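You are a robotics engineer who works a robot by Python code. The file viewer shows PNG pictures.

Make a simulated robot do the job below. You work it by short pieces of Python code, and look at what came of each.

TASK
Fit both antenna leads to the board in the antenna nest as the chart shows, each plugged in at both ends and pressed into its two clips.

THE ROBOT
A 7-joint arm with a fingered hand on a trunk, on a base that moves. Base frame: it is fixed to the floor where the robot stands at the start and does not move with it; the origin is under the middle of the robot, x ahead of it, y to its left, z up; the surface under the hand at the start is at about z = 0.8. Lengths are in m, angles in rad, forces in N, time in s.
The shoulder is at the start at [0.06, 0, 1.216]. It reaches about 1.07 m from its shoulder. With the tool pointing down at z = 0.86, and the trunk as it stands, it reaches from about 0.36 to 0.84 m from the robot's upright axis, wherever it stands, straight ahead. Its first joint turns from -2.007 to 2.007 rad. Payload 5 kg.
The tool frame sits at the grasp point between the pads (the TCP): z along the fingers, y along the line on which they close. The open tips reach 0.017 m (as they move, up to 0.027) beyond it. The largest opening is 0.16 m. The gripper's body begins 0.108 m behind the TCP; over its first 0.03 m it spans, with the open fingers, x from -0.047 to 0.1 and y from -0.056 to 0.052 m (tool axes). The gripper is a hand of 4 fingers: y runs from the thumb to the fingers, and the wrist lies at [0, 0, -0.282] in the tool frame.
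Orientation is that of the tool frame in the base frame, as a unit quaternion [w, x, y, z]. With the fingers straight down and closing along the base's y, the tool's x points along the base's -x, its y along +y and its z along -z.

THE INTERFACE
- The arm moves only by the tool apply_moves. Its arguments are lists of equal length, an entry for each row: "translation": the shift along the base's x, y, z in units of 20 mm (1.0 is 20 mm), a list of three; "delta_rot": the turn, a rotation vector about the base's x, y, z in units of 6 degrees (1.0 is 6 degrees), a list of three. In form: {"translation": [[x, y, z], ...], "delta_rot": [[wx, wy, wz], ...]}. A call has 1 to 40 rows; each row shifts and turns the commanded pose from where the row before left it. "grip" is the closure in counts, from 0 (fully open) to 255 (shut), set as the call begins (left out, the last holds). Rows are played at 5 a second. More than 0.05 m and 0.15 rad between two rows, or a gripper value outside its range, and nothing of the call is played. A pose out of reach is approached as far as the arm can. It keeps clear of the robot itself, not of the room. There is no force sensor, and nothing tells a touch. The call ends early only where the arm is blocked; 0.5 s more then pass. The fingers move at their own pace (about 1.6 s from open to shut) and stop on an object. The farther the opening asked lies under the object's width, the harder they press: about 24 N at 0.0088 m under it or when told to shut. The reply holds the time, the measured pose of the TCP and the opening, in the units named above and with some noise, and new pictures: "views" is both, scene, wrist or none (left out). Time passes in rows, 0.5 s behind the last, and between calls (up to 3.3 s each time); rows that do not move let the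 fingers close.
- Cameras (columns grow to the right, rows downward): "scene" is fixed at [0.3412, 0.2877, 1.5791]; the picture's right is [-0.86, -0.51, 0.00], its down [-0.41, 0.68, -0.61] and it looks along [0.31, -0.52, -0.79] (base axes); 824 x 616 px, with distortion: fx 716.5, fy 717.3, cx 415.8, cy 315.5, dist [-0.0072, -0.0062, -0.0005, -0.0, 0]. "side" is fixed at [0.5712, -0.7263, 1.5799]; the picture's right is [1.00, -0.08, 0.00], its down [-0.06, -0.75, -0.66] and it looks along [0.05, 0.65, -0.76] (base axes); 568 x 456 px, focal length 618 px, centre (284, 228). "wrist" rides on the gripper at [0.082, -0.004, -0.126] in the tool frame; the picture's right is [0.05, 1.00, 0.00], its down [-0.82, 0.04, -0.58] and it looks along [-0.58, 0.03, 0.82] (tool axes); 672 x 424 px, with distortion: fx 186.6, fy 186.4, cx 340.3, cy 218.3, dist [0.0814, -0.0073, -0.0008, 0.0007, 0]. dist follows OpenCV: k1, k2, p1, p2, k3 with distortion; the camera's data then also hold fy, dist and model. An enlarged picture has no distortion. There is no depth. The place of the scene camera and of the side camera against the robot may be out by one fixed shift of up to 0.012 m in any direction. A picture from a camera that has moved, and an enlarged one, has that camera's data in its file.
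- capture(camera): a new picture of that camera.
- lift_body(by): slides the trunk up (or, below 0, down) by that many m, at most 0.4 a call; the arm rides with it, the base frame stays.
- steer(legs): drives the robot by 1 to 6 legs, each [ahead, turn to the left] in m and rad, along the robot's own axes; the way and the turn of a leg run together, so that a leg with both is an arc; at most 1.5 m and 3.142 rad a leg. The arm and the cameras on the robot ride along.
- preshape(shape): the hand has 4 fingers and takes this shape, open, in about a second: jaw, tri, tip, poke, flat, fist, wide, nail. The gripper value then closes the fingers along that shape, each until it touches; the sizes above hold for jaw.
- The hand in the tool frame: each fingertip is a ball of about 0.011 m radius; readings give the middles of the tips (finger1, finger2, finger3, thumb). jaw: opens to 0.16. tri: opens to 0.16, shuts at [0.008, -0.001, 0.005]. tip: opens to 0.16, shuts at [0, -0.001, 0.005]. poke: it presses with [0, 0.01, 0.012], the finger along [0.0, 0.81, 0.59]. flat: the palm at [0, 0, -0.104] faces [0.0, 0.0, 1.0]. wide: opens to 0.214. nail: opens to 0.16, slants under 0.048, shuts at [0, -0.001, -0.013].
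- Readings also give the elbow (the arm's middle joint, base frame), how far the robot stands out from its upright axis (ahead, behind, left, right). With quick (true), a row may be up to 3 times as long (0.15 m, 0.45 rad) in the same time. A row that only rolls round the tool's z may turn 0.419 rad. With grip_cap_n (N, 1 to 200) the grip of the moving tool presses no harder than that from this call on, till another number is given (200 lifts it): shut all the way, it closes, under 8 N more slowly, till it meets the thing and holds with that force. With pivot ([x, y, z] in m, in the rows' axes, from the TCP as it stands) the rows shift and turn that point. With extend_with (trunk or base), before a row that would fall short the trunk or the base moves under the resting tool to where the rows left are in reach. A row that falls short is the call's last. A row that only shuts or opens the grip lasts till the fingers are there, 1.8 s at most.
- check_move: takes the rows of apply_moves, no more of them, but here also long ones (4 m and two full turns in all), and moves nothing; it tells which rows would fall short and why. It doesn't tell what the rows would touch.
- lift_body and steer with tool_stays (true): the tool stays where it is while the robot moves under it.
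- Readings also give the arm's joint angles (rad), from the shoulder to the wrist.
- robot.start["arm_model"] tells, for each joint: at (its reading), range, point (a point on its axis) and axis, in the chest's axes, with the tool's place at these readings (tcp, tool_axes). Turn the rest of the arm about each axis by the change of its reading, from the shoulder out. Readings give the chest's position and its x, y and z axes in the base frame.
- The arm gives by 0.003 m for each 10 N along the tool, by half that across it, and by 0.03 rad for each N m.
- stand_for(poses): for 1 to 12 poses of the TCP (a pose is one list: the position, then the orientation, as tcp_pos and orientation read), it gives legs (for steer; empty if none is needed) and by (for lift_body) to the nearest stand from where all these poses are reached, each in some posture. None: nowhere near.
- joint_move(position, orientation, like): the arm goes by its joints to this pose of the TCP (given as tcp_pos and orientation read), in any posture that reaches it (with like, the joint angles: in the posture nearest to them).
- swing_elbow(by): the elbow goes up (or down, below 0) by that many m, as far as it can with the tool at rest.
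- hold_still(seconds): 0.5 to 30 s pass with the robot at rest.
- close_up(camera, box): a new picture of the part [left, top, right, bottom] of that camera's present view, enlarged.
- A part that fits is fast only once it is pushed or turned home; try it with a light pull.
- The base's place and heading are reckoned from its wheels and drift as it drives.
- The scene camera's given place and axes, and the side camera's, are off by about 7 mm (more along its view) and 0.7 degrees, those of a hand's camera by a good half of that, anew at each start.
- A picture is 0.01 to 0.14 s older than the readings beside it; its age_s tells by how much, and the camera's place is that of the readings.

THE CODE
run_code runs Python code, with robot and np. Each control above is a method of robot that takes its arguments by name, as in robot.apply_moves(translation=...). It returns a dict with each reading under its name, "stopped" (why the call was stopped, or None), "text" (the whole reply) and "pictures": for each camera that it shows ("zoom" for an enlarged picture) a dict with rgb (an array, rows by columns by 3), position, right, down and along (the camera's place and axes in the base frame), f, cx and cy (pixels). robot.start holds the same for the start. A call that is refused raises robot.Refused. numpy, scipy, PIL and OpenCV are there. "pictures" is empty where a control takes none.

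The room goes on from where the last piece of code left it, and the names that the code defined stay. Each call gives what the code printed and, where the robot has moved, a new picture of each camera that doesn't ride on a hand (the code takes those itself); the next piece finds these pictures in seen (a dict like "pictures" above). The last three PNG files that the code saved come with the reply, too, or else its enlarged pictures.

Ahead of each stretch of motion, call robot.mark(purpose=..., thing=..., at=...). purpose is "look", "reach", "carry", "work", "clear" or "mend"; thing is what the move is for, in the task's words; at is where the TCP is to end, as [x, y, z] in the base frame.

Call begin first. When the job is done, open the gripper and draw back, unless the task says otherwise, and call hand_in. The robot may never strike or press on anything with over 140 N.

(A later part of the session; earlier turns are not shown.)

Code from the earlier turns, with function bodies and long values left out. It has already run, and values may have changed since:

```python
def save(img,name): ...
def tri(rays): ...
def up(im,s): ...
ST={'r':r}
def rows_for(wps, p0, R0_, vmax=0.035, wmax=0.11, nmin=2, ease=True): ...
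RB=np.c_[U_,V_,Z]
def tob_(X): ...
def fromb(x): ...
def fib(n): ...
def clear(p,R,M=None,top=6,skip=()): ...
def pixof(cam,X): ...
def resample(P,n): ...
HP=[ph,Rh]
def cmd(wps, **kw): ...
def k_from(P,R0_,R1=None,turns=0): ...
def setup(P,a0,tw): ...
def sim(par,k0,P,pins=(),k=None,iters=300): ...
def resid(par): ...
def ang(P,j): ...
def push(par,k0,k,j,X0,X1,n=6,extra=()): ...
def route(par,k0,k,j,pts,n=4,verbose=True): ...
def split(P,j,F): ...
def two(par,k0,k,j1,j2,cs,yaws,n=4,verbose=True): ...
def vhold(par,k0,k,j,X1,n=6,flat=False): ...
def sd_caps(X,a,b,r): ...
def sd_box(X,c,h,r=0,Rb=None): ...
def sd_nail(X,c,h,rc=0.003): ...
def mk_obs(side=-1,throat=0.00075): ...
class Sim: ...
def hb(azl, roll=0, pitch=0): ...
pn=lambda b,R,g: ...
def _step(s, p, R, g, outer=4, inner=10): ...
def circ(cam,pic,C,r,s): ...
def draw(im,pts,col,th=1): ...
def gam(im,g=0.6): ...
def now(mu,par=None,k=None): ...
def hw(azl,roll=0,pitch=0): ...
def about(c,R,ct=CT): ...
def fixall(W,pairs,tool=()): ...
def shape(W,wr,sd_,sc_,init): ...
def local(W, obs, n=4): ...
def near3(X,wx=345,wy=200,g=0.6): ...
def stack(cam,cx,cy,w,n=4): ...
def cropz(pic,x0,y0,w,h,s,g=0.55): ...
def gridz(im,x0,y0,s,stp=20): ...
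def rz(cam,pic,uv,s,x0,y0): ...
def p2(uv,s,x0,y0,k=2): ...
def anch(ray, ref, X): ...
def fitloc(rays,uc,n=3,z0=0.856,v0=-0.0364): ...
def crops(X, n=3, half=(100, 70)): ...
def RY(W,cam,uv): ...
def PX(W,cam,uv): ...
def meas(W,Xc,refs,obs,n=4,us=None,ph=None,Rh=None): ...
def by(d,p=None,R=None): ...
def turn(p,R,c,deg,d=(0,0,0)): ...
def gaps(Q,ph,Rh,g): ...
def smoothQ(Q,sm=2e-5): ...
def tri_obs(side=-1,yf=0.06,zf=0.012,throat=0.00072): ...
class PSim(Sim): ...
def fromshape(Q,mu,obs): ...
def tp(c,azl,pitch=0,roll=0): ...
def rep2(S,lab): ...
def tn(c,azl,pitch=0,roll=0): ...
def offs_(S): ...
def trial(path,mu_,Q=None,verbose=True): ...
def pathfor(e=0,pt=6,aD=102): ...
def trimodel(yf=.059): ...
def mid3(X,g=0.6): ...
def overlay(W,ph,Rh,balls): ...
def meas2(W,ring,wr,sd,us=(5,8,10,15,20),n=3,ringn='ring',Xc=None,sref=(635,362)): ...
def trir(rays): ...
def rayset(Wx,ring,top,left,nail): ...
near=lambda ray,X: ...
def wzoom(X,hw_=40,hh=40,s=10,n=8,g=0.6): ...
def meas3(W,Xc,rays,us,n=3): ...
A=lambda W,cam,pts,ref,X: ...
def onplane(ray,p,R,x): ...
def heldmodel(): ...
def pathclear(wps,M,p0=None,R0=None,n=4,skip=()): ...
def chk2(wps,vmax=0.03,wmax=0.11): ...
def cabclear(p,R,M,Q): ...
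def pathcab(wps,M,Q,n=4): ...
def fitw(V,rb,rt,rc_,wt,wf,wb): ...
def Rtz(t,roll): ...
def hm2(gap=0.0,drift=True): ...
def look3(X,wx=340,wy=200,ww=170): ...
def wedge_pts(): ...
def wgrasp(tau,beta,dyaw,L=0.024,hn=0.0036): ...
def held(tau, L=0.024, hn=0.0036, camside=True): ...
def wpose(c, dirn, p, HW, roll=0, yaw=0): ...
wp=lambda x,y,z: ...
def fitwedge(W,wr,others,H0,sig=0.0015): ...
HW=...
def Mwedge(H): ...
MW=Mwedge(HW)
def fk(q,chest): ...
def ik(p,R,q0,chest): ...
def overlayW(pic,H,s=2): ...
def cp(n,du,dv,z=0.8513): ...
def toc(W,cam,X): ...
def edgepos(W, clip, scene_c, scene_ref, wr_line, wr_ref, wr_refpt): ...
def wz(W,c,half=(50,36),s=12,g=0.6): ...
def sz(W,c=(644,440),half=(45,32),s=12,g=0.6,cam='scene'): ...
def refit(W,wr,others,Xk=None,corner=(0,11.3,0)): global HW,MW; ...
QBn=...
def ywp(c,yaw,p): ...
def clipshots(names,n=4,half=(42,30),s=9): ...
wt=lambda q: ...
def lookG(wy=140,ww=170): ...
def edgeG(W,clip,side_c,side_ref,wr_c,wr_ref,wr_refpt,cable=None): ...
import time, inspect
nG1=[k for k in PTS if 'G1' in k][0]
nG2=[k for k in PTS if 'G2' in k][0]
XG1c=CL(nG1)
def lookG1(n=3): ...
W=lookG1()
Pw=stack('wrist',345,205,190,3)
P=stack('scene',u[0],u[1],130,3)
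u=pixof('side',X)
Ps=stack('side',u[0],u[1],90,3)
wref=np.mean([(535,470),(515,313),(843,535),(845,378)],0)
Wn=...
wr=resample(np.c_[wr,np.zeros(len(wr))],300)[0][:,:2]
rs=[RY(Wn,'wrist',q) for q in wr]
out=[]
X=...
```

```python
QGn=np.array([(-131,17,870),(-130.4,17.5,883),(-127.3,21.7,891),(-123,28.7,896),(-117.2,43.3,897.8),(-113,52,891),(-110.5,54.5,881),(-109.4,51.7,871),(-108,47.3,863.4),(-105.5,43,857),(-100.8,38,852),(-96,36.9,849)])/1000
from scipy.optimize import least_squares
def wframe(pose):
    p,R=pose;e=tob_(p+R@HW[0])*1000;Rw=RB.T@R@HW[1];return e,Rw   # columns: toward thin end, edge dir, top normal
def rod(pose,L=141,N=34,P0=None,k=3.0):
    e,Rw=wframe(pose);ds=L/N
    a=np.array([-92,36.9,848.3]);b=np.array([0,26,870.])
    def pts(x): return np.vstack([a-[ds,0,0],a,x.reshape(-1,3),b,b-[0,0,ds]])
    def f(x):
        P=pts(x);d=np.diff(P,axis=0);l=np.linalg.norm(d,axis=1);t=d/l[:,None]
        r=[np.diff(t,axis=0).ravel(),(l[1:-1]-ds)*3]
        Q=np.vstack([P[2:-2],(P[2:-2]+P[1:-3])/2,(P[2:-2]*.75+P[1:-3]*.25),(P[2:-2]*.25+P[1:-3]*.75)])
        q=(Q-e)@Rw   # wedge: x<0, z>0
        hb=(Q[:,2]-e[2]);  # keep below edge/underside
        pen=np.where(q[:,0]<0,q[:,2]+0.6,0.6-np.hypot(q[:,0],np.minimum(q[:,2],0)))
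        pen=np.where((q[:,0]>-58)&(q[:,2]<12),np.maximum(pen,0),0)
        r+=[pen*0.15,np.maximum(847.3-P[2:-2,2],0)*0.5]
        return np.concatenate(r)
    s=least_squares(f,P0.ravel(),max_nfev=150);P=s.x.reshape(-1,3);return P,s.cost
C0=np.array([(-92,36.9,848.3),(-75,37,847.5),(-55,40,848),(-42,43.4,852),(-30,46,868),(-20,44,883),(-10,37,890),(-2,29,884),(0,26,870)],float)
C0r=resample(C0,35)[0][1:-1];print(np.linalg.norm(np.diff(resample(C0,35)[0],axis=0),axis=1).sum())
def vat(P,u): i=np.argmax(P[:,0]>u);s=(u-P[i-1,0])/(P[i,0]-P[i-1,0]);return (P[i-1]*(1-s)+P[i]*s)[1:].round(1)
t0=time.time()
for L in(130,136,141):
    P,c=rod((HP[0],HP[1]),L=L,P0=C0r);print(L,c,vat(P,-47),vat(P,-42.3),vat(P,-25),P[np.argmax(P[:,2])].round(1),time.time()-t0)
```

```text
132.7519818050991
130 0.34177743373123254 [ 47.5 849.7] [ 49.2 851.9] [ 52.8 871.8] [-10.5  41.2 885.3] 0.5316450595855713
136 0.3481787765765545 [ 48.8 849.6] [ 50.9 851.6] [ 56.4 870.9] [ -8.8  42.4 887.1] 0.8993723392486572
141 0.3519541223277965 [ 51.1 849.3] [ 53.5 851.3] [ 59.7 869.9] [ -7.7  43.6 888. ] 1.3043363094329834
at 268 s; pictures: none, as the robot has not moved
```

```python
def wposeP(c,p,roll,yaw,off):
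    # the edge's point 'off' mm outward of the centre at board mm c
    pp,R=wpose([0,0,850],-1,p,HW,roll=roll,yaw=yaw);ed=RB.T@R@HW[1][:,1]
    return wpose(np.array(c)+ed*off,-1,p,HW,roll=roll,yaw=yaw)
for p in(56,62,68,74):
    for yaw in(0,-10,-20,-30):
        w=wposeP([-42.3,37,855],p,-8,yaw,0)
        P,c=rod(w,L=134,P0=C0r)
        w2=wposeP([-42.3,37,847.5],p,-8,yaw,0)
        print(p,yaw,vat(P,-47),vat(P,-42.3),vat(P,-25),clear(w2[0],w2[1],MW,top=2,skip=('orange','teal','clipG1','railG')),cabclear(w2[0],w2[1],MW,QGn),cabclear(w2[0],w2[1],MW,QBn))
```

```text
56 0 [ 48.8 850.5] [ 50.7 852.9] [ 55.  873.1] [(4.0, 'wedge', 'teal2'), (16.3, 'park1d', 'table')] (21.5, 'palm') (27.6, 'tdip')
56 -10 [ 46.8 849.8] [ 48.6 851.8] [ 54.4 870.9] [(3.8, 'wedge', 'coin'), (16.5, 'park1d', 'table')] (24.3, 'palm') (31.2, 'tdip')
56 -20 [ 45.2 849.1] [ 46.9 850.7] [ 53.6 868.2] [(1.9, 'wedge', 'coin'), (16.3, 'ttip', 'coin')] (24.6, 'tdip') (27.1, 'tdip')
56 -30 [ 44.2 848.8] [ 45.7 850. ] [ 52.6 862.9] [(0.9, 'wedge', 'coin'), (15.6, 'tnail', 'coin')] (16.3, 'tdip') (27.9, 'tdip')
62 0 [ 48.8 850.5] [ 50.7 853. ] [ 54.9 873.3] [(4.0, 'wedge', 'teal2'), (14.1, 'cam', 'board')] (18.8, 'palm') (29.3, 'palm')
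62 -10 [ 46.8 849.8] [ 48.7 851.8] [ 54.4 871.1] [(3.7, 'wedge', 'coin'), (16.3, 'ttip', 'coin')] (21.7, 'palm') (25.4, 'tdip')
62 -20 [ 43.9 849.5] [ 45.5 851.3] [ 52.5 870.5] [(1.8, 'wedge', 'coin'), (16.0, 'ttip', 'coin')] (16.4, 'tdip') (22.3, 'tdip')
62 -30 [ 41.1 849.6] [ 42.4 851.4] [ 50.3 869.7] [(0.9, 'wedge', 'coin'), (15.5, 'tnail', 'coin')] (8.4, 'tdip') (25.7, 'tdip')
68 0 [ 48.8 850.6] [ 50.8 853.1] [ 54.9 873.4] [(4.0, 'wedge', 'teal2'), (5.8, 'cam', 'board')] (18.8, 'palm') (25.1, 'tdip')
68 -10 [ 45.1 850.3] [ 46.8 852.4] [ 53.1 872.7] [(3.6, 'wedge', 'coin'), (11.1, 'cam', 'clampG')] (15.6, 'tdip') (19.0, 'tdip')
68 -20 [ 41.1 850.4] [ 42.5 852.5] [ 49.9 875.4] [(1.8, 'wedge', 'coin'), (15.6, 'ttip', 'coin')] (8.8, 'tdip') (18.1, 'tdip')
68 -30 [ 40.8 849.6] [ 42.1 851.5] [ 50.1 872.6] [(0.9, 'wedge', 'coin'), (15.3, 'tnail', 'coin')] (0.6, 'tdip') (24.1, 'tdip')
74 0 [ 48.8 850.6] [ 50.8 853.1] [ 54.9 873.5] [(1.3, 'cam', 'board'), (4.0, 'wedge', 'teal2')] (17.5, 'palm') (18.7, 'tdip')
74 -10 [ 43.4 850.9] [ 44.9 852.9] [ 51.8 874.1] [(3.6, 'wedge', 'coin'), (5.6, 'cam', 'clampG')] (8.0, 'tdip') (13.3, 'tdip')
74 -20 [ 39.4 851. ] [ 40.7 853.3] [ 48.1 878.5] [(1.8, 'wedge', 'coin'), (14.8, 'ttip', 'coin')] (1.7, 'tdip') (14.7, 'tdip')
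74 -30 [ 40.8 849.6] [ 42.2 851.5] [ 50.1 872.9] [(0.9, 'wedge', 'coin'), (14.7, 'ttip', 'coin')] (1.1, 'tdip') (22.7, 'tdip')
at 268 s; pictures: none, as the robot has not moved
```

```python
def rodpin(X,L=134,N=34,P0=None):
    ds=L/N;a=np.array([-92,36.9,848.3]);b=np.array([0,26,870.]);X=np.array(X,float)
    def pts(x): return np.vstack([a-[ds,0,0],a,x.reshape(-1,3),b,b-[0,0,ds]])
    def near(P):
        d=np.diff(P,axis=0);s=np.clip(((X-P[:-1])*d).sum(1)/(d*d).sum(1),0,1);Q=P[:-1]+d*s[:,None];i=np.argmin(np.linalg.norm(Q-X,axis=1));return Q[i]-X,d[i]/np.linalg.norm(d[i])
    def f(x):
        P=pts(x);d=np.diff(P,axis=0);l=np.linalg.norm(d,axis=1);t=d/l[:,None]
        return np.concatenate([np.diff(t,axis=0).ravel(),(l[1:-1]-ds)*3,near(P)[0]*0.3,np.maximum(847.3-P[2:-2,2],0)*0.5])
    s=least_squares(f,P0.ravel(),max_nfev=300);F,t=near(pts(s.x));return s.x.reshape(-1,3),-F,t
for L in(130,138):
  for z in(852.5,857,862):
    for v in(43.4,40,37,34):
        P,F,t=rodpin([-42.3,v,z],L=L,P0=C0r);print(L,z,v,'force dir',(F/np.linalg.norm(F)).round(2),'%.3f'%np.linalg.norm(F),'tan',t.round(2),vat(P,-47),vat(P,-25))
```

```text
130 852.5 43.4 force dir [ 0.62 -0.4  -0.67] 0.120 tan [0.78 0.3  0.54] [ 41.9 850.1] [ 48.8 876.1]
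130 852.5 40 force dir [ 0.63 -0.45 -0.63] 0.134 tan [0.77 0.28 0.57] [ 38.7 850. ] [ 46.  878.4]
130 852.5 37 force dir [ 0.64 -0.44 -0.63] 0.147 tan [0.76 0.24 0.6 ] [ 36. 850.] [ 42.9 880.9]
130 852.5 34 force dir [ 0.64 -0.36 -0.68] 0.164 tan [0.76 0.14 0.64] [ 33.5 849.8] [ 38.1 884.1]
130 857 43.4 force dir [ 0.67 -0.45 -0.59] 0.101 tan [0.73 0.25 0.64] [ 42.  853.6] [ 46.5 882.1]
130 857 40 force dir [ 0.68 -0.46 -0.58] 0.110 tan [0.71 0.2  0.68] [ 38.9 853.3] [ 42.8 884.5]
130 857 37 force dir [ 0.69 -0.4  -0.6 ] 0.119 tan [0.69 0.13 0.71] [ 36.4 853.1] [ 38.9 886.6]
130 857 34 force dir [ 0.71 -0.27 -0.65] 0.126 tan [0.68 0.01 0.74] [ 34.1 852.9] [ 33.6 888.4]
130 862 43.4 force dir [ 0.75 -0.41 -0.52] 0.097 tan [0.63 0.2  0.75] [ 42.2 858. ] [ 44.7 886.2]
130 862 40 force dir [ 0.74 -0.4  -0.53] 0.106 tan [0.68 0.14 0.71] [ 39.2 857.7] [ 40.9 888.2]
130 862 37 force dir [ 0.79 -0.34 -0.51] 0.115 tan [0.57 0.09 0.82] [ 36.6 857.4] [ 37.  889.7]
130 862 34 force dir [ 0.81 -0.24 -0.53] 0.118 tan [ 0.55 -0.01  0.84] [ 34.3 857.1] [ 32.5 890.8]
138 852.5 43.4 force dir [ 0.6  -0.55 -0.58] 0.113 tan [0.79 0.36 0.49] [ 41.6 850.2] [ 52.2 876.7]
138 852.5 40 force dir [ 0.6  -0.58 -0.55] 0.127 tan [0.79 0.34 0.51] [ 38.4 850.1] [ 49.7 879.1]
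138 852.5 37 force dir [ 0.6  -0.57 -0.57] 0.140 tan [0.79 0.3  0.53] [ 35.7 850.1] [ 46.8 881.7]
138 852.5 34 force dir [ 0.59 -0.5  -0.63] 0.154 tan [0.79 0.22 0.57] [ 33.1 850. ] [ 42.7 885.5]
138 857 43.4 force dir [ 0.65 -0.57 -0.51] 0.101 tan [0.74 0.3  0.6 ] [ 41.7 853.7] [ 49.6 884.1]
138 857 40 force dir [ 0.65 -0.56 -0.51] 0.110 tan [0.72 0.25 0.64] [ 38.6 853.4] [ 45.8 887.1]
138 857 37 force dir [ 0.66 -0.49 -0.56] 0.118 tan [0.71 0.17 0.68] [ 36.1 853.2] [ 41.5 889.8]
138 857 34 force dir [ 0.68 -0.33 -0.65] 0.127 tan [0.7  0.04 0.71] [ 33.9 852.9] [ 35.3 892.4]
138 862 43.4 force dir [ 0.74 -0.5  -0.45] 0.101 tan [0.62 0.27 0.73] [ 41.8 857.8] [ 47.2 888.9]
138 862 40 force dir [ 0.76 -0.47 -0.45] 0.112 tan [0.59 0.21 0.78] [ 38.9 857.6] [ 43.2 891.3]
138 862 37 force dir [ 0.78 -0.39 -0.48] 0.118 tan [0.57 0.13 0.81] [ 36.4 857.2] [ 38.6 893.4]
138 862 34 force dir [ 0.81 -0.26 -0.52] 0.120 tan [0.54 0.01 0.84] [ 34.1 856.8] [ 33.2 894.8]
at 268 s; pictures: none, as the robot has not moved
```

```python
OFF=6.5
wps=[wposeP([-42.3,42.2,854.5],58,-9,-13,OFF),wposeP([-42.8,41.0,861],60,-10,-20,OFF),wposeP([-42.8,35.3,861],60,-10,-20,OFF)]
for w in wps: print(clear(w[0],w[1],MW,top=3,skip=('orange',)),cabclear(w[0],w[1],MW,QBn),cabclear(w[0],w[1],MW,QGn))
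T,W_=rows_for(wps,HP[0],HP[1],0.003,0.04);c=robot.check_move(translation=T,delta_rot=W_);print(len(T),c['text'][:300])
if 'every row is in reach' in c['text']:
    robot.mark(purpose='work',thing='steer the grey lead over its clip with the wedge',at=wps[-1][0].tolist())
    r=cmd(wps,vmax=0.003,wmax=0.04)
    W=lookG1()
```

```text
[(3.7, 'wedge', 'clipG1'), (22.9, 'park1d', 'table'), (23.9, 'tnail', 'coin')] (31.9, 'tdip') (30.3, 'palm')
[(9.8, 'wedge', 'clipG1'), (28.4, 'park1d', 'table'), (29.7, 'fnail', 'clipG1')] (30.9, 'tdip') (28.1, 'tdip')
[(9.2, 'wedge', 'clipG1'), (28.2, 'fnail', 'clipG1'), (28.4, 'park1d', 'table')] (28.5, 'tdip') (31.0, 'tdip')
13 every row is in reach
fingertips at the last pose, as now bent (base frame): [[0.697, -0.048, 0.84], [0.666, -0.112, 0.888], [0.734, -0.058, 0.887], [0.647, -0.142, 0.896]]
t 271.0 stopped None tcp [0.6662, -0.1296, 0.8837] q [0.407, 0.192, 0.87, -0.199] open 0.0107 
 tips [[0.0306, 0.0946, 0.0038], [0.0003, 0.0162, -0.011], [-0.0297, 0.095, 0.0048], [0.0008, -0.0209, -0.0133]] 
 joints [-1.025, 1.351, -0.949, 2.32, 0.19, -0.604, -0.216] chest [0.083, 0.0005, 1.2189]
at 271 s; pictures: scene, side, a.png, b.png, c.png
```

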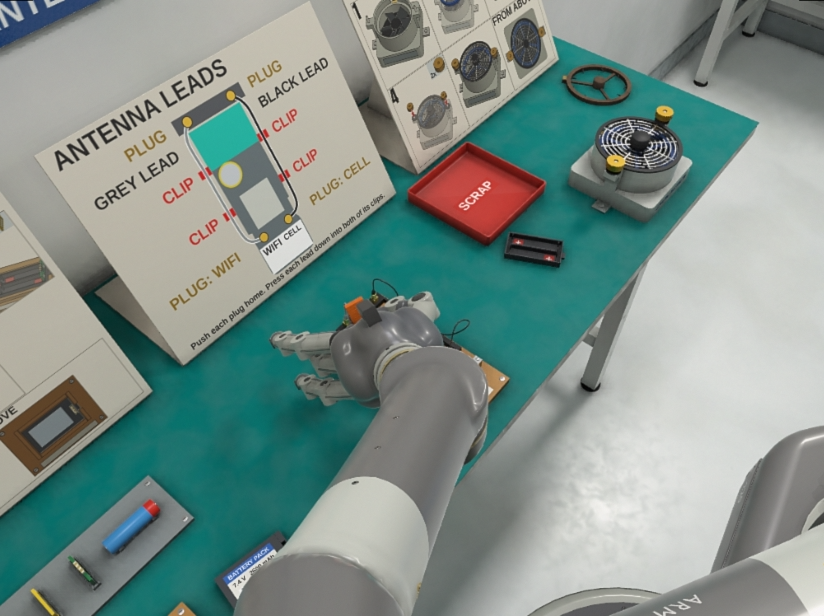

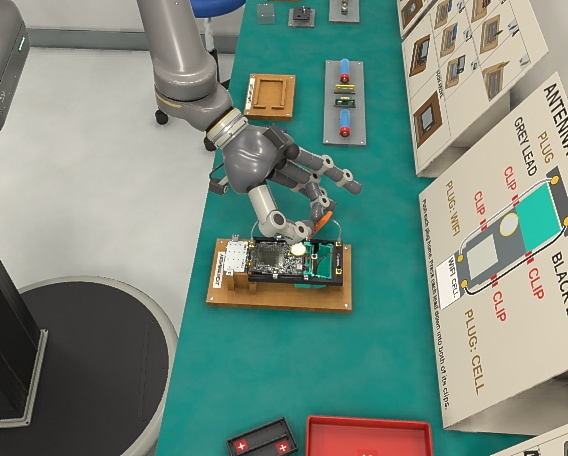

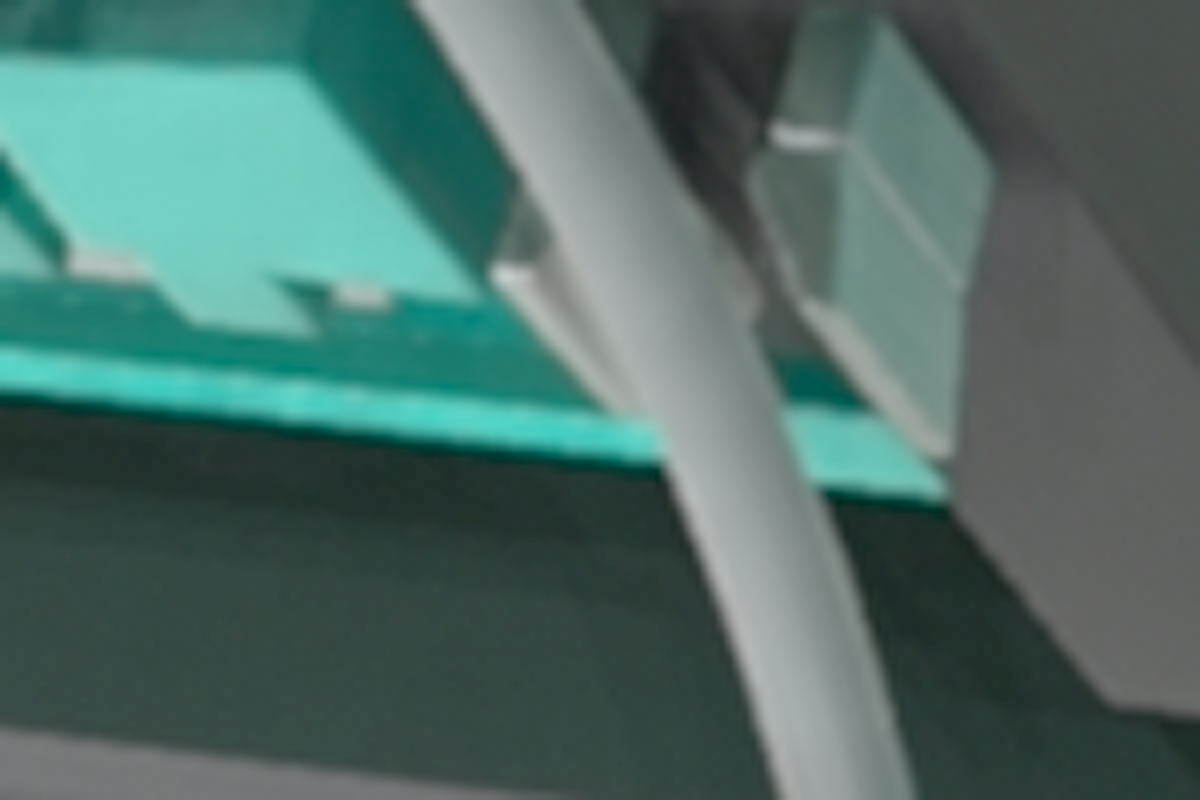

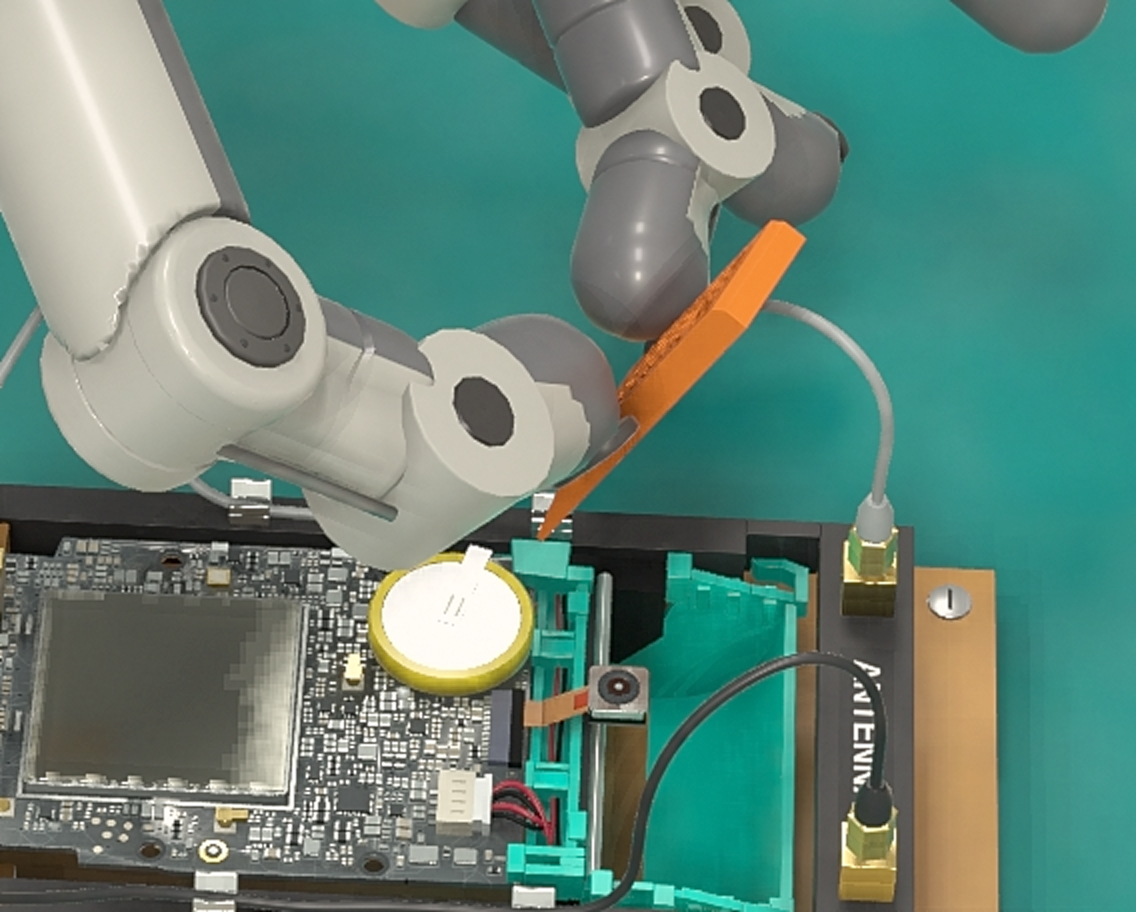

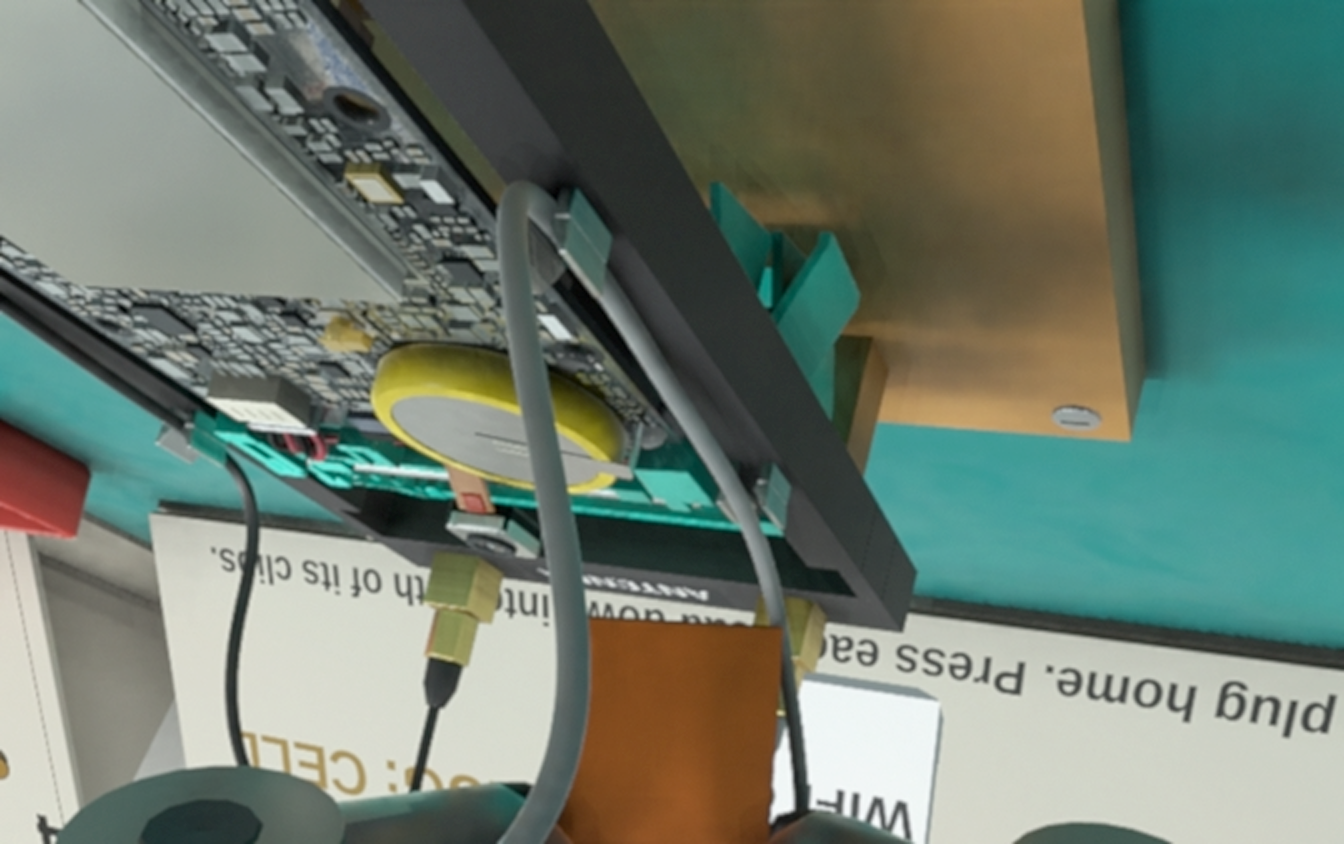

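```python
Pw=stack('wrist',350,195,112,4);save(gam(up(Pw['rgb'],2),.6),'a')
X=cp(nG1,15,5,0.875)
u=pixof('scene',X);P=stack('scene',u[0],u[1],130,3);save(gam(up(P['rgb'],1.5),.7),'b')
u=pixof('side',X);Ps=stack('side',u[0],u[1],90,3);save(gam(up(Ps['rgb'],2),.7),'c')
```

```text
at 271 s; pictures: a.png, b.png, c.png
```

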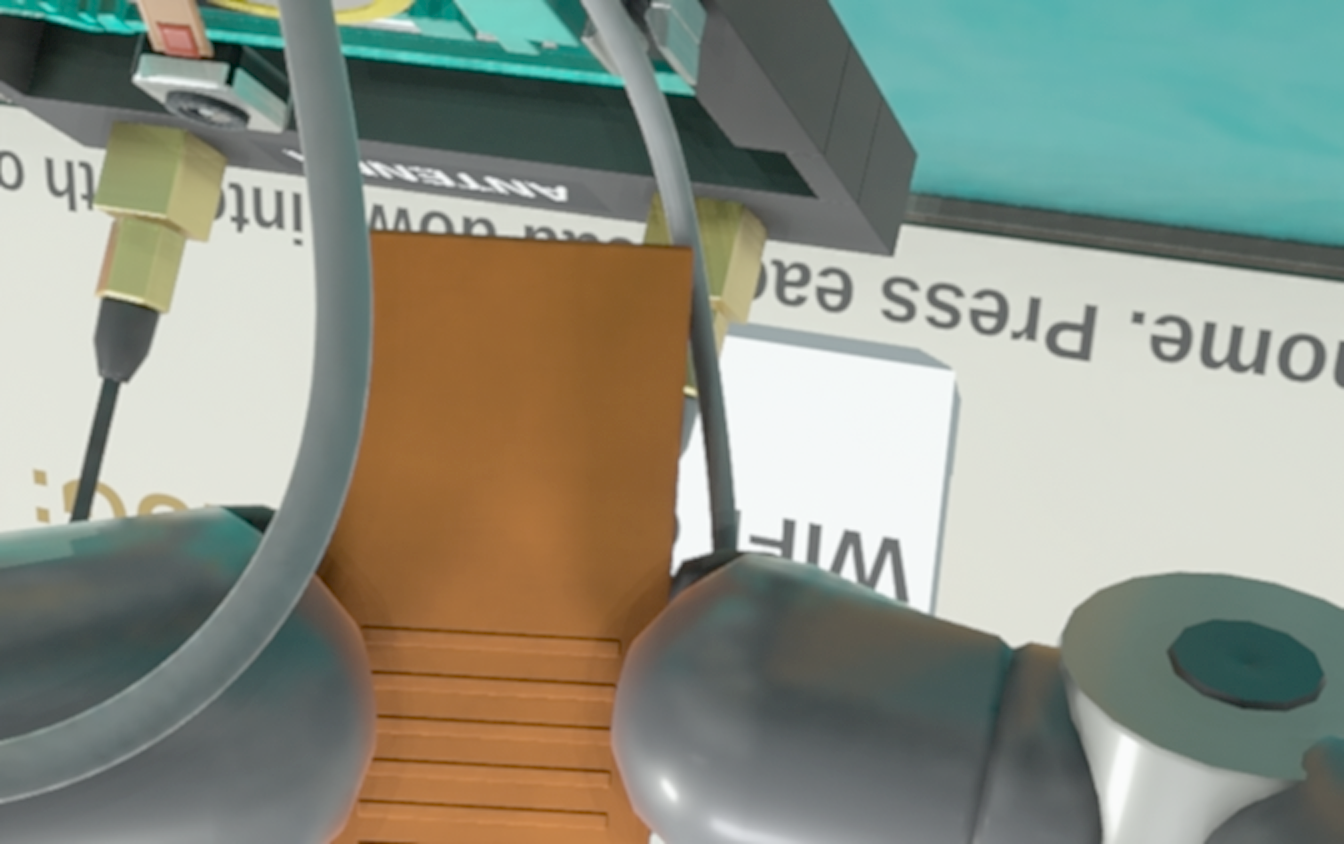

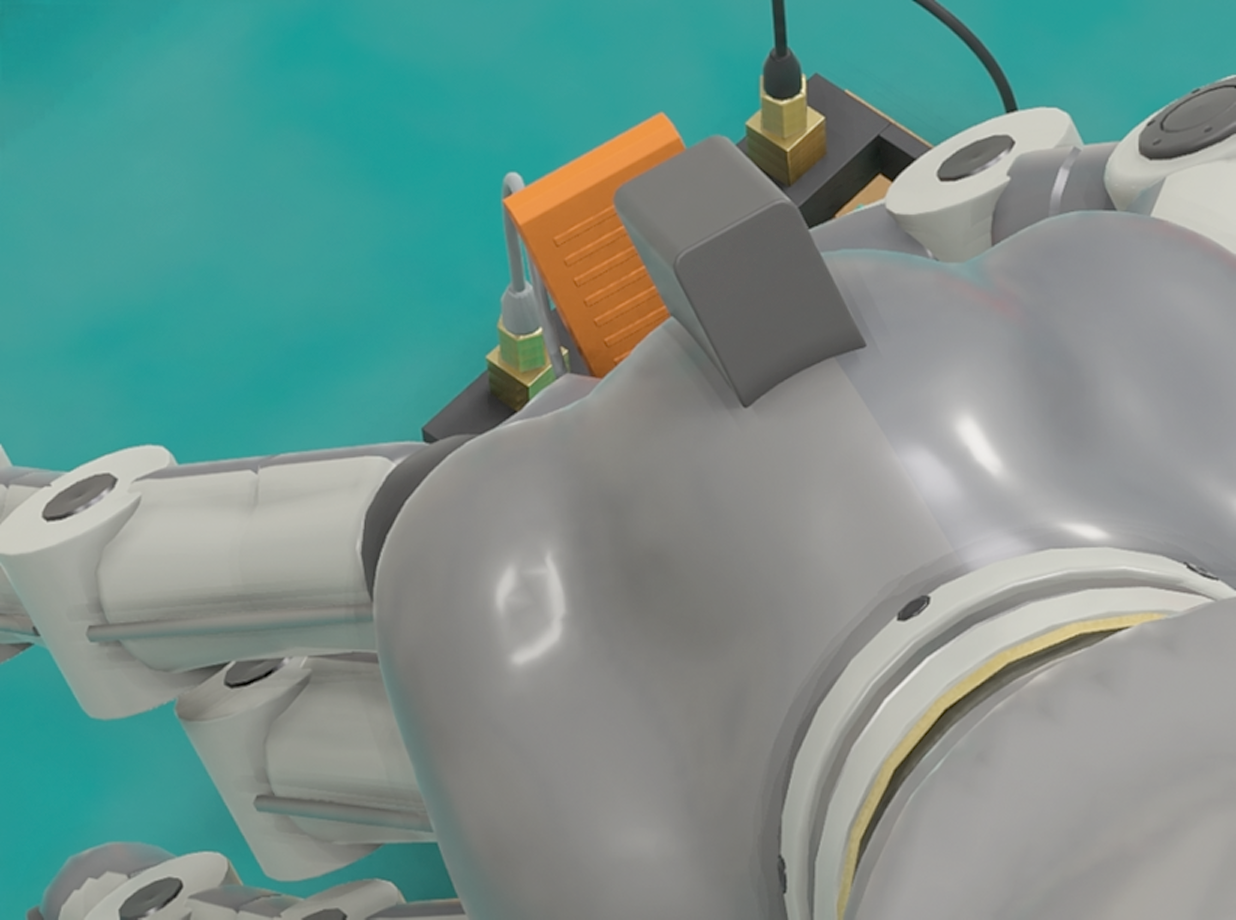

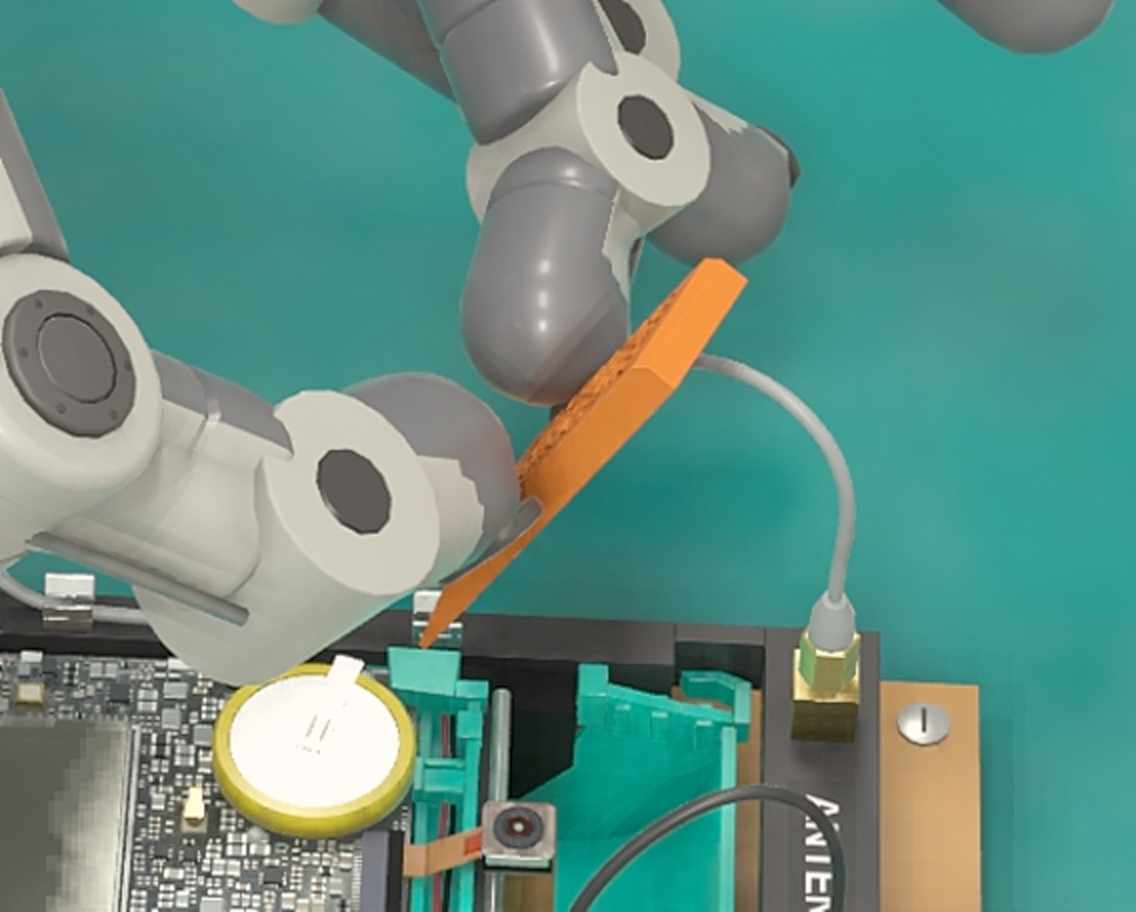

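```python
Wf={'tips':W['wide'],'side':Ps,'scene':P,'o':dict(wrist=(2,0,0),side=(2,0,0),scene=(1.5,0,0))}
refW=(748,500);
# anchor the wrist rays on clip G1 (centre of the four lip corners from the 8x crop)
wref8=np.mean([(510,270),(630,415),(815,308),(945,455)],0);rref=RY(W,'wrist',wref8)
rays=[anch(RY(Wf,'wrist',q),rref,XG1c) for q in [(612,300),(650,360),(700,430),(738,500),(765,570),(783,640),(793,720),(802,810)]]
rays+=[RY(Wf,'side',q) for q in [(700,362),(740,372),(790,405),(828,450),(847,510),(838,595),(120,613)]]
rays+=[RY(Wf,'scene',q) for q in [(558,365),(541,290),(513,178),(511,230),(517,280)]]
RYS=[(tob_(o)*1000,RB.T@d) for o,d in rays]
def fitshape(RYS,P0,N=34,wb=1.0):
    a=np.array([-92,36.9,848.0]);b=np.array([0,26,870.])
    def pts(x): return np.vstack([a-[4,0,0],a,x.reshape(-1,3),b,b-[0,0,4]])
    def f(x):
        P=pts(x);d=np.diff(P,axis=0);l=np.linalg.norm(d,axis=1);t=d/l[:,None];r=[np.diff(t,axis=0).ravel()*wb*0.5,np.diff(t,2,axis=0).ravel()*wb*4,np.diff(l[1:-1])*3]
        for o,dd in RYS:
            Q=P-o;Q=Q-np.outer(Q@dd,dd);e=np.diff(Q,axis=0);s=np.clip(-(Q[:-1]*e).sum(1)/(e*e).sum(1),0,1);M=Q[:-1]+e*s[:,None];r.append(M[np.argmin((M*M).sum(1))])
        return np.concatenate(r)
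    s=least_squares(f,P0.ravel(),max_nfev=200);P=pts(s.x)[1:-1];print('L',np.linalg.norm(np.diff(P,axis=0),axis=1).sum(),'res',np.linalg.norm(s.fun[-3*len(RYS):].reshape(-1,3),axis=1).round(1));return P
C1=resample(np.array([(-92,36.9,848.3),(-75,37,847.5),(-55,40,850),(-42,43,860),(-32,46,880),(-20,42,892),(-8,35,892),(-1,29,882),(0,26,870)],float),35)[0][1:-1]
Pf=fitshape(RYS,C1);print(Pf[::2].round(1))
e,Rw=wframe((HP[0],HP[1]));print('edge',e.round(1),'outer corner',(e-Rw[:,1]*11.3).round(1),'tcp',(tob_(HP[0])*1000).round(1))
print('in wedge frame',((Pf-e)@Rw)[10:28].round(1))
Q=np.array(QBn);Qr=resample(Q*1000,200)[0];i=np.argmin(np.linalg.norm(Qr-[-92,-36,848],axis=1));l=np.linalg.norm(np.diff(Qr,axis=0),axis=1);print('black',l[:i].sum(),l[i:].sum(),Qr[0],Qr[-1])
```

```text
L 142.3030333579765 res [0.  0.1 0.1 0.  0.  0.1 0.1 0.  0.1 0.  0.  0.1 0.2 0.4 0.1 0.1 0.  0.1 0.2 0.3]
[[-92.   36.9 848. ]
 [-83.3  36.7 848.3]
 [-74.7  37.1 849.3]
 [-66.3  38.4 851. ]
 [-58.4  40.1 854. ]
 [-51.1  41.6 858.3]
 [-44.7  42.8 863.9]
 [-39.   43.7 870.2]
 [-33.8  44.5 876.8]
 [-28.8  44.5 883.6]
 [-24.   43.  890.2]
 [-18.9  39.6 895.7]
 [-13.   35.1 899.1]
 [ -6.7  30.3 898.6]
 [ -1.6  26.7 893.6]
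 [  0.6  25.4 886.1]
 [  0.6  25.7 878. ]
 [  0.   26.  870. ]]
edge [-45.   29.3 862.1] outer corner [-41.2  39.7 860.2] tcp [-33.9  31.4 884.2]
in wedge frame [[  6.4  -9.9   8. ]
 [  2.5 -11.2   6.7]
 [ -1.5 -12.3   5.6]
 [ -5.6 -13.2   4.8]
 [ -9.7 -14.1   4.2]
 [-13.9 -14.9   3.6]
 [-18.  -15.5   3.1]
 [-22.2 -16.    2.6]
 [-26.3 -16.1   2.1]
 [-30.4 -15.9   1.4]
 [-34.4 -15.3   0.4]
 [-38.3 -14.3  -0.8]
 [-41.8 -13.   -2.5]
 [-45.  -11.7  -4.7]
 [-47.6 -10.3  -7.5]
 [-49.4  -9.1 -10.9]
 [-50.2  -8.1 -14.7]
 [-49.8  -7.5 -18.7]]
black 127.15154684444177 144.91697272921186 [-131.3  -16.6  869.2] [  0.1 -26.1 869.1]
at 271 s; pictures: none, as the robot has not moved
```

```python
def rodfree(L=142,N=34,P0=None):
    ds=L/N;a=np.array([-92,36.9,848.3]);b=np.array([0,26,870.])
    def pts(x): return np.vstack([a-[ds,0,0],a,x.reshape(-1,3),b,b-[0,0,ds]])
    def f(x):
        P=pts(x);d=np.diff(P,axis=0);l=np.linalg.norm(d,axis=1);t=d/l[:,None];return np.concatenate([np.diff(t,axis=0).ravel(),(l[1:-1]-ds)*3])
    return least_squares(f,P0.ravel(),max_nfev=300).x.reshape(-1,3)
Pfree=rodfree(P0=Pf[1:-1]);print(Pfree[::2].round(1))
Qfree=Pfree/1000
for c,p in(([-52,29.5,876],61),([-61,31,892],63),([-62,38,897],64),([-61,45,896],64)):
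    w=wpose(c,-1,p,HW,roll=-10,yaw=-20);print(c,clear(w[0],w[1],MW,top=1,skip=('orange',)),cabclear(w[0],w[1],MW,QBn),cabclear(w[0],w[1],MW,QGn),cabclear(w[0],w[1],MW,Qfree))
for c in([-60,37.5,886],[-51,37,875],[-44.5,37,862],[-41.8,37,852],[-41.5,37,847.5]):
    w=wposeP(c,64,-10,-20,-6);print(c,clear(w[0],w[1],MW,top=3,skip=('orange',)),cabclear(w[0],w[1],MW,QBn),cabclear(w[0],w[1],MW,QGn))
# force on the pinned lead, both branches
Cin=C1.copy();Cin[:,1]=np.interp(np.arange(33),[0,12,20,32],[37,36,18,26])
for X in([-51,37,875],[-44.5,37,862],[-42,37,852.5],[-53.4,37,851]):
    for nm,P0 in(('out',C1),('in',Cin)):
        P_,F,t=rodpin(X,L=142,P0=P0);print(X,nm,(F/np.linalg.norm(F)).round(2),'%.3f'%np.linalg.norm(F),t.round(2),vat(P_,-47),vat(P_,-25))
```

```text
[[-87.9  37.1 848.9]
 [-80.2  37.8 852. ]
 [-73.5  38.9 856.8]
 [-67.9  40.1 862.9]
 [-63.2  41.3 869.7]
 [-58.9  42.2 876.8]
 [-54.6  42.7 884. ]
 [-49.8  42.6 890.8]
 [-44.1  42.  896.9]
 [-37.4  40.5 901.6]
 [-29.8  38.4 904.3]
 [-21.9  35.8 904.5]
 [-14.5  33.  901.9]
 [ -8.3  30.4 896.9]
 [ -4.   28.3 890.2]
 [ -1.3  26.9 882.4]
 [ -0.2  26.1 874.2]]
[-52, 29.5, 876] [(22.7, 'wedge', 'clipG1')] (34.7, 'tdip') (37.0, 'tdip') (0.2, 'wedge')
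[-61, 31, 892] [(39.4, 'wedge', 'clipG1')] (44.6, 'tdip') (42.3, 'tdip') (5.7, 'wedge')
[-62, 38, 897] [(45.4, 'wedge', 'clipG1')] (51.0, 'tdip') (42.3, 'tdip') (10.8, 'wedge')
[-61, 45, 896] [(45.9, 'wedge', 'clipG1')] (53.7, 'tdip') (40.5, 'tdip') (12.1, 'wedge')
[-60, 37.5, 886] [(34.4, 'wedge', 'clipG1'), (51.3, 'park1d', 'table'), (52.7, 'fnail', 'clipG1')] (44.1, 'tdip') (34.5, 'tdip')
[-51, 37, 875] [(22.8, 'wedge', 'clipG1'), (40.3, 'park1d', 'table'), (42.0, 'tnail', 'clipG1')] (38.2, 'tdip') (28.0, 'tdip')
[-44.5, 37, 862] [(10.0, 'wedge', 'clipG1'), (27.3, 'park1d', 'table'), (29.1, 'tnail', 'clipG1')] (32.6, 'tdip') (20.9, 'tdip')
[-41.8, 37, 852] [(1.4, 'wedge', 'clipG1'), (17.3, 'park1d', 'table'), (19.5, 'tnail', 'clipG1')] (29.3, 'tdip') (15.7, 'tdip')
[-41.5, 37, 847.5] [(0.1, 'wedge', 'teal'), (12.8, 'park1d', 'table'), (15.2, 'tnail', 'clipG1')] (27.8, 'tdip') (11.5, 'tdip')
[-51, 37, 875] out [ 0.83 -0.29 -0.48] 0.058 [0.5  0.   0.86] [ 37.  882.3] [ 33.6 904.1]
[-51, 37, 875] in [ 0.83 -0.29 -0.48] 0.058 [0.5  0.   0.87] [ 37.  882.3] [ 33.6 904.1]
[-44.5, 37, 862] out [ 0.77 -0.4  -0.5 ] 0.113 [0.58 0.13 0.8 ] [ 36.6 859.3] [ 38.8 896.7]
[-44.5, 37, 862] in [ 0.77 -0.4  -0.5 ] 0.113 [0.58 0.13 0.8 ] [ 36.6 859.3] [ 38.8 896.7]
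[-42, 37, 852.5] out [ 0.63 -0.6  -0.49] 0.141 [0.76 0.35 0.55] [ 35.5 850. ] [ 48.7 881.5]
[-42, 37, 852.5] in [ 0.63 -0.6  -0.49] 0.141 [0.76 0.35 0.55] [ 35.5 850. ] [ 48.7 881.5]
[-53.4, 37, 851] out [ 0.52 -0.53 -0.67] 0.128 [0.85 0.22 0.48] [ 39.4 856.2] [ 45.5 892.6]
[-53.4, 37, 851] in [ 0.52 -0.53 -0.67] 0.128 [0.85 0.22 0.48] [ 39.4 856.2] [ 45.5 892.6]
at 271 s; pictures: none, as the robot has not moved
```

```python
wps=[wpose([-53,29.5,877],-1,62,HW,roll=-10,yaw=-20),wpose([-63,32,890],-1,64,HW,roll=-10,yaw=-20),wpose([-64,44,891],-1,64,HW,roll=-10,yaw=-20)]
print([cabclear(w[0],w[1],MW,Qfree) for w in wps])
T,W_=rows_for(wps,HP[0],HP[1],0.007,0.04);c=robot.check_move(translation=T,delta_rot=W_);print(len(T),c['text'][:200])
def lookF():
    Xe=HP[0]+HP[1]@HW[0]
    Wk={'pose':ST['r'],'tips':stack('wrist',345,150,200,3),'o':dict(wrist=(2,0,0),side=(2,0,0),scene=(1.5,0,0))}
    u=pixof('side',Xe+RB[:,0]*0.01);Wk['side']=stack('side',u[0],u[1],90,3);u=pixof('scene',Xe+RB[:,0]*0.02);Wk['scene']=stack('scene',u[0],u[1],130,2)
    save(gam(up(Wk['tips']['rgb'],2),.7),'a');save(gam(up(Wk['side']['rgb'],2),.7),'b');save(gam(up(Wk['scene']['rgb'],1.5),.7),'c');return Wk
if 'every row is in reach' in c['text']:
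    robot.mark(purpose='mend',thing='catch the grey lead again under the wedge',at=wps[-1][0].tolist())
    r=cmd(wps,vmax=0.007,wmax=0.04)
    W=lookF()
```

```text
[(0.3, 'wedge'), (6.1, 'wedge'), (11.4, 'wedge')]
9 every row is in reach
fingertips at the last pose, as now bent (base frame): [[0.68, -0.031, 0.869], [0.648, -0.094, 0.917], [0.714, -0.039, 0.918], [0.628, -0.124, 0.925]]
t 273.2 stopped None tcp [0.6461, -0.1129, 0.9137] q [0.438, 0.187, 0.854, -0.207] open 0.0107 
 tips [[0.0306, 0.0946, 0.0038], [0.0003, 0.0162, -0.011], [-0.0297, 0.095, 0.0048], [0.0008, -0.0209, -0.0133]] 
 joints [-1.162, 1.354, -0.99, 2.416, 0.265, -0.606, -0.204] chest [0.0827, -0.0006, 1.2151]
at 273 s; pictures: scene, side, a.png, b.png, c.png
```

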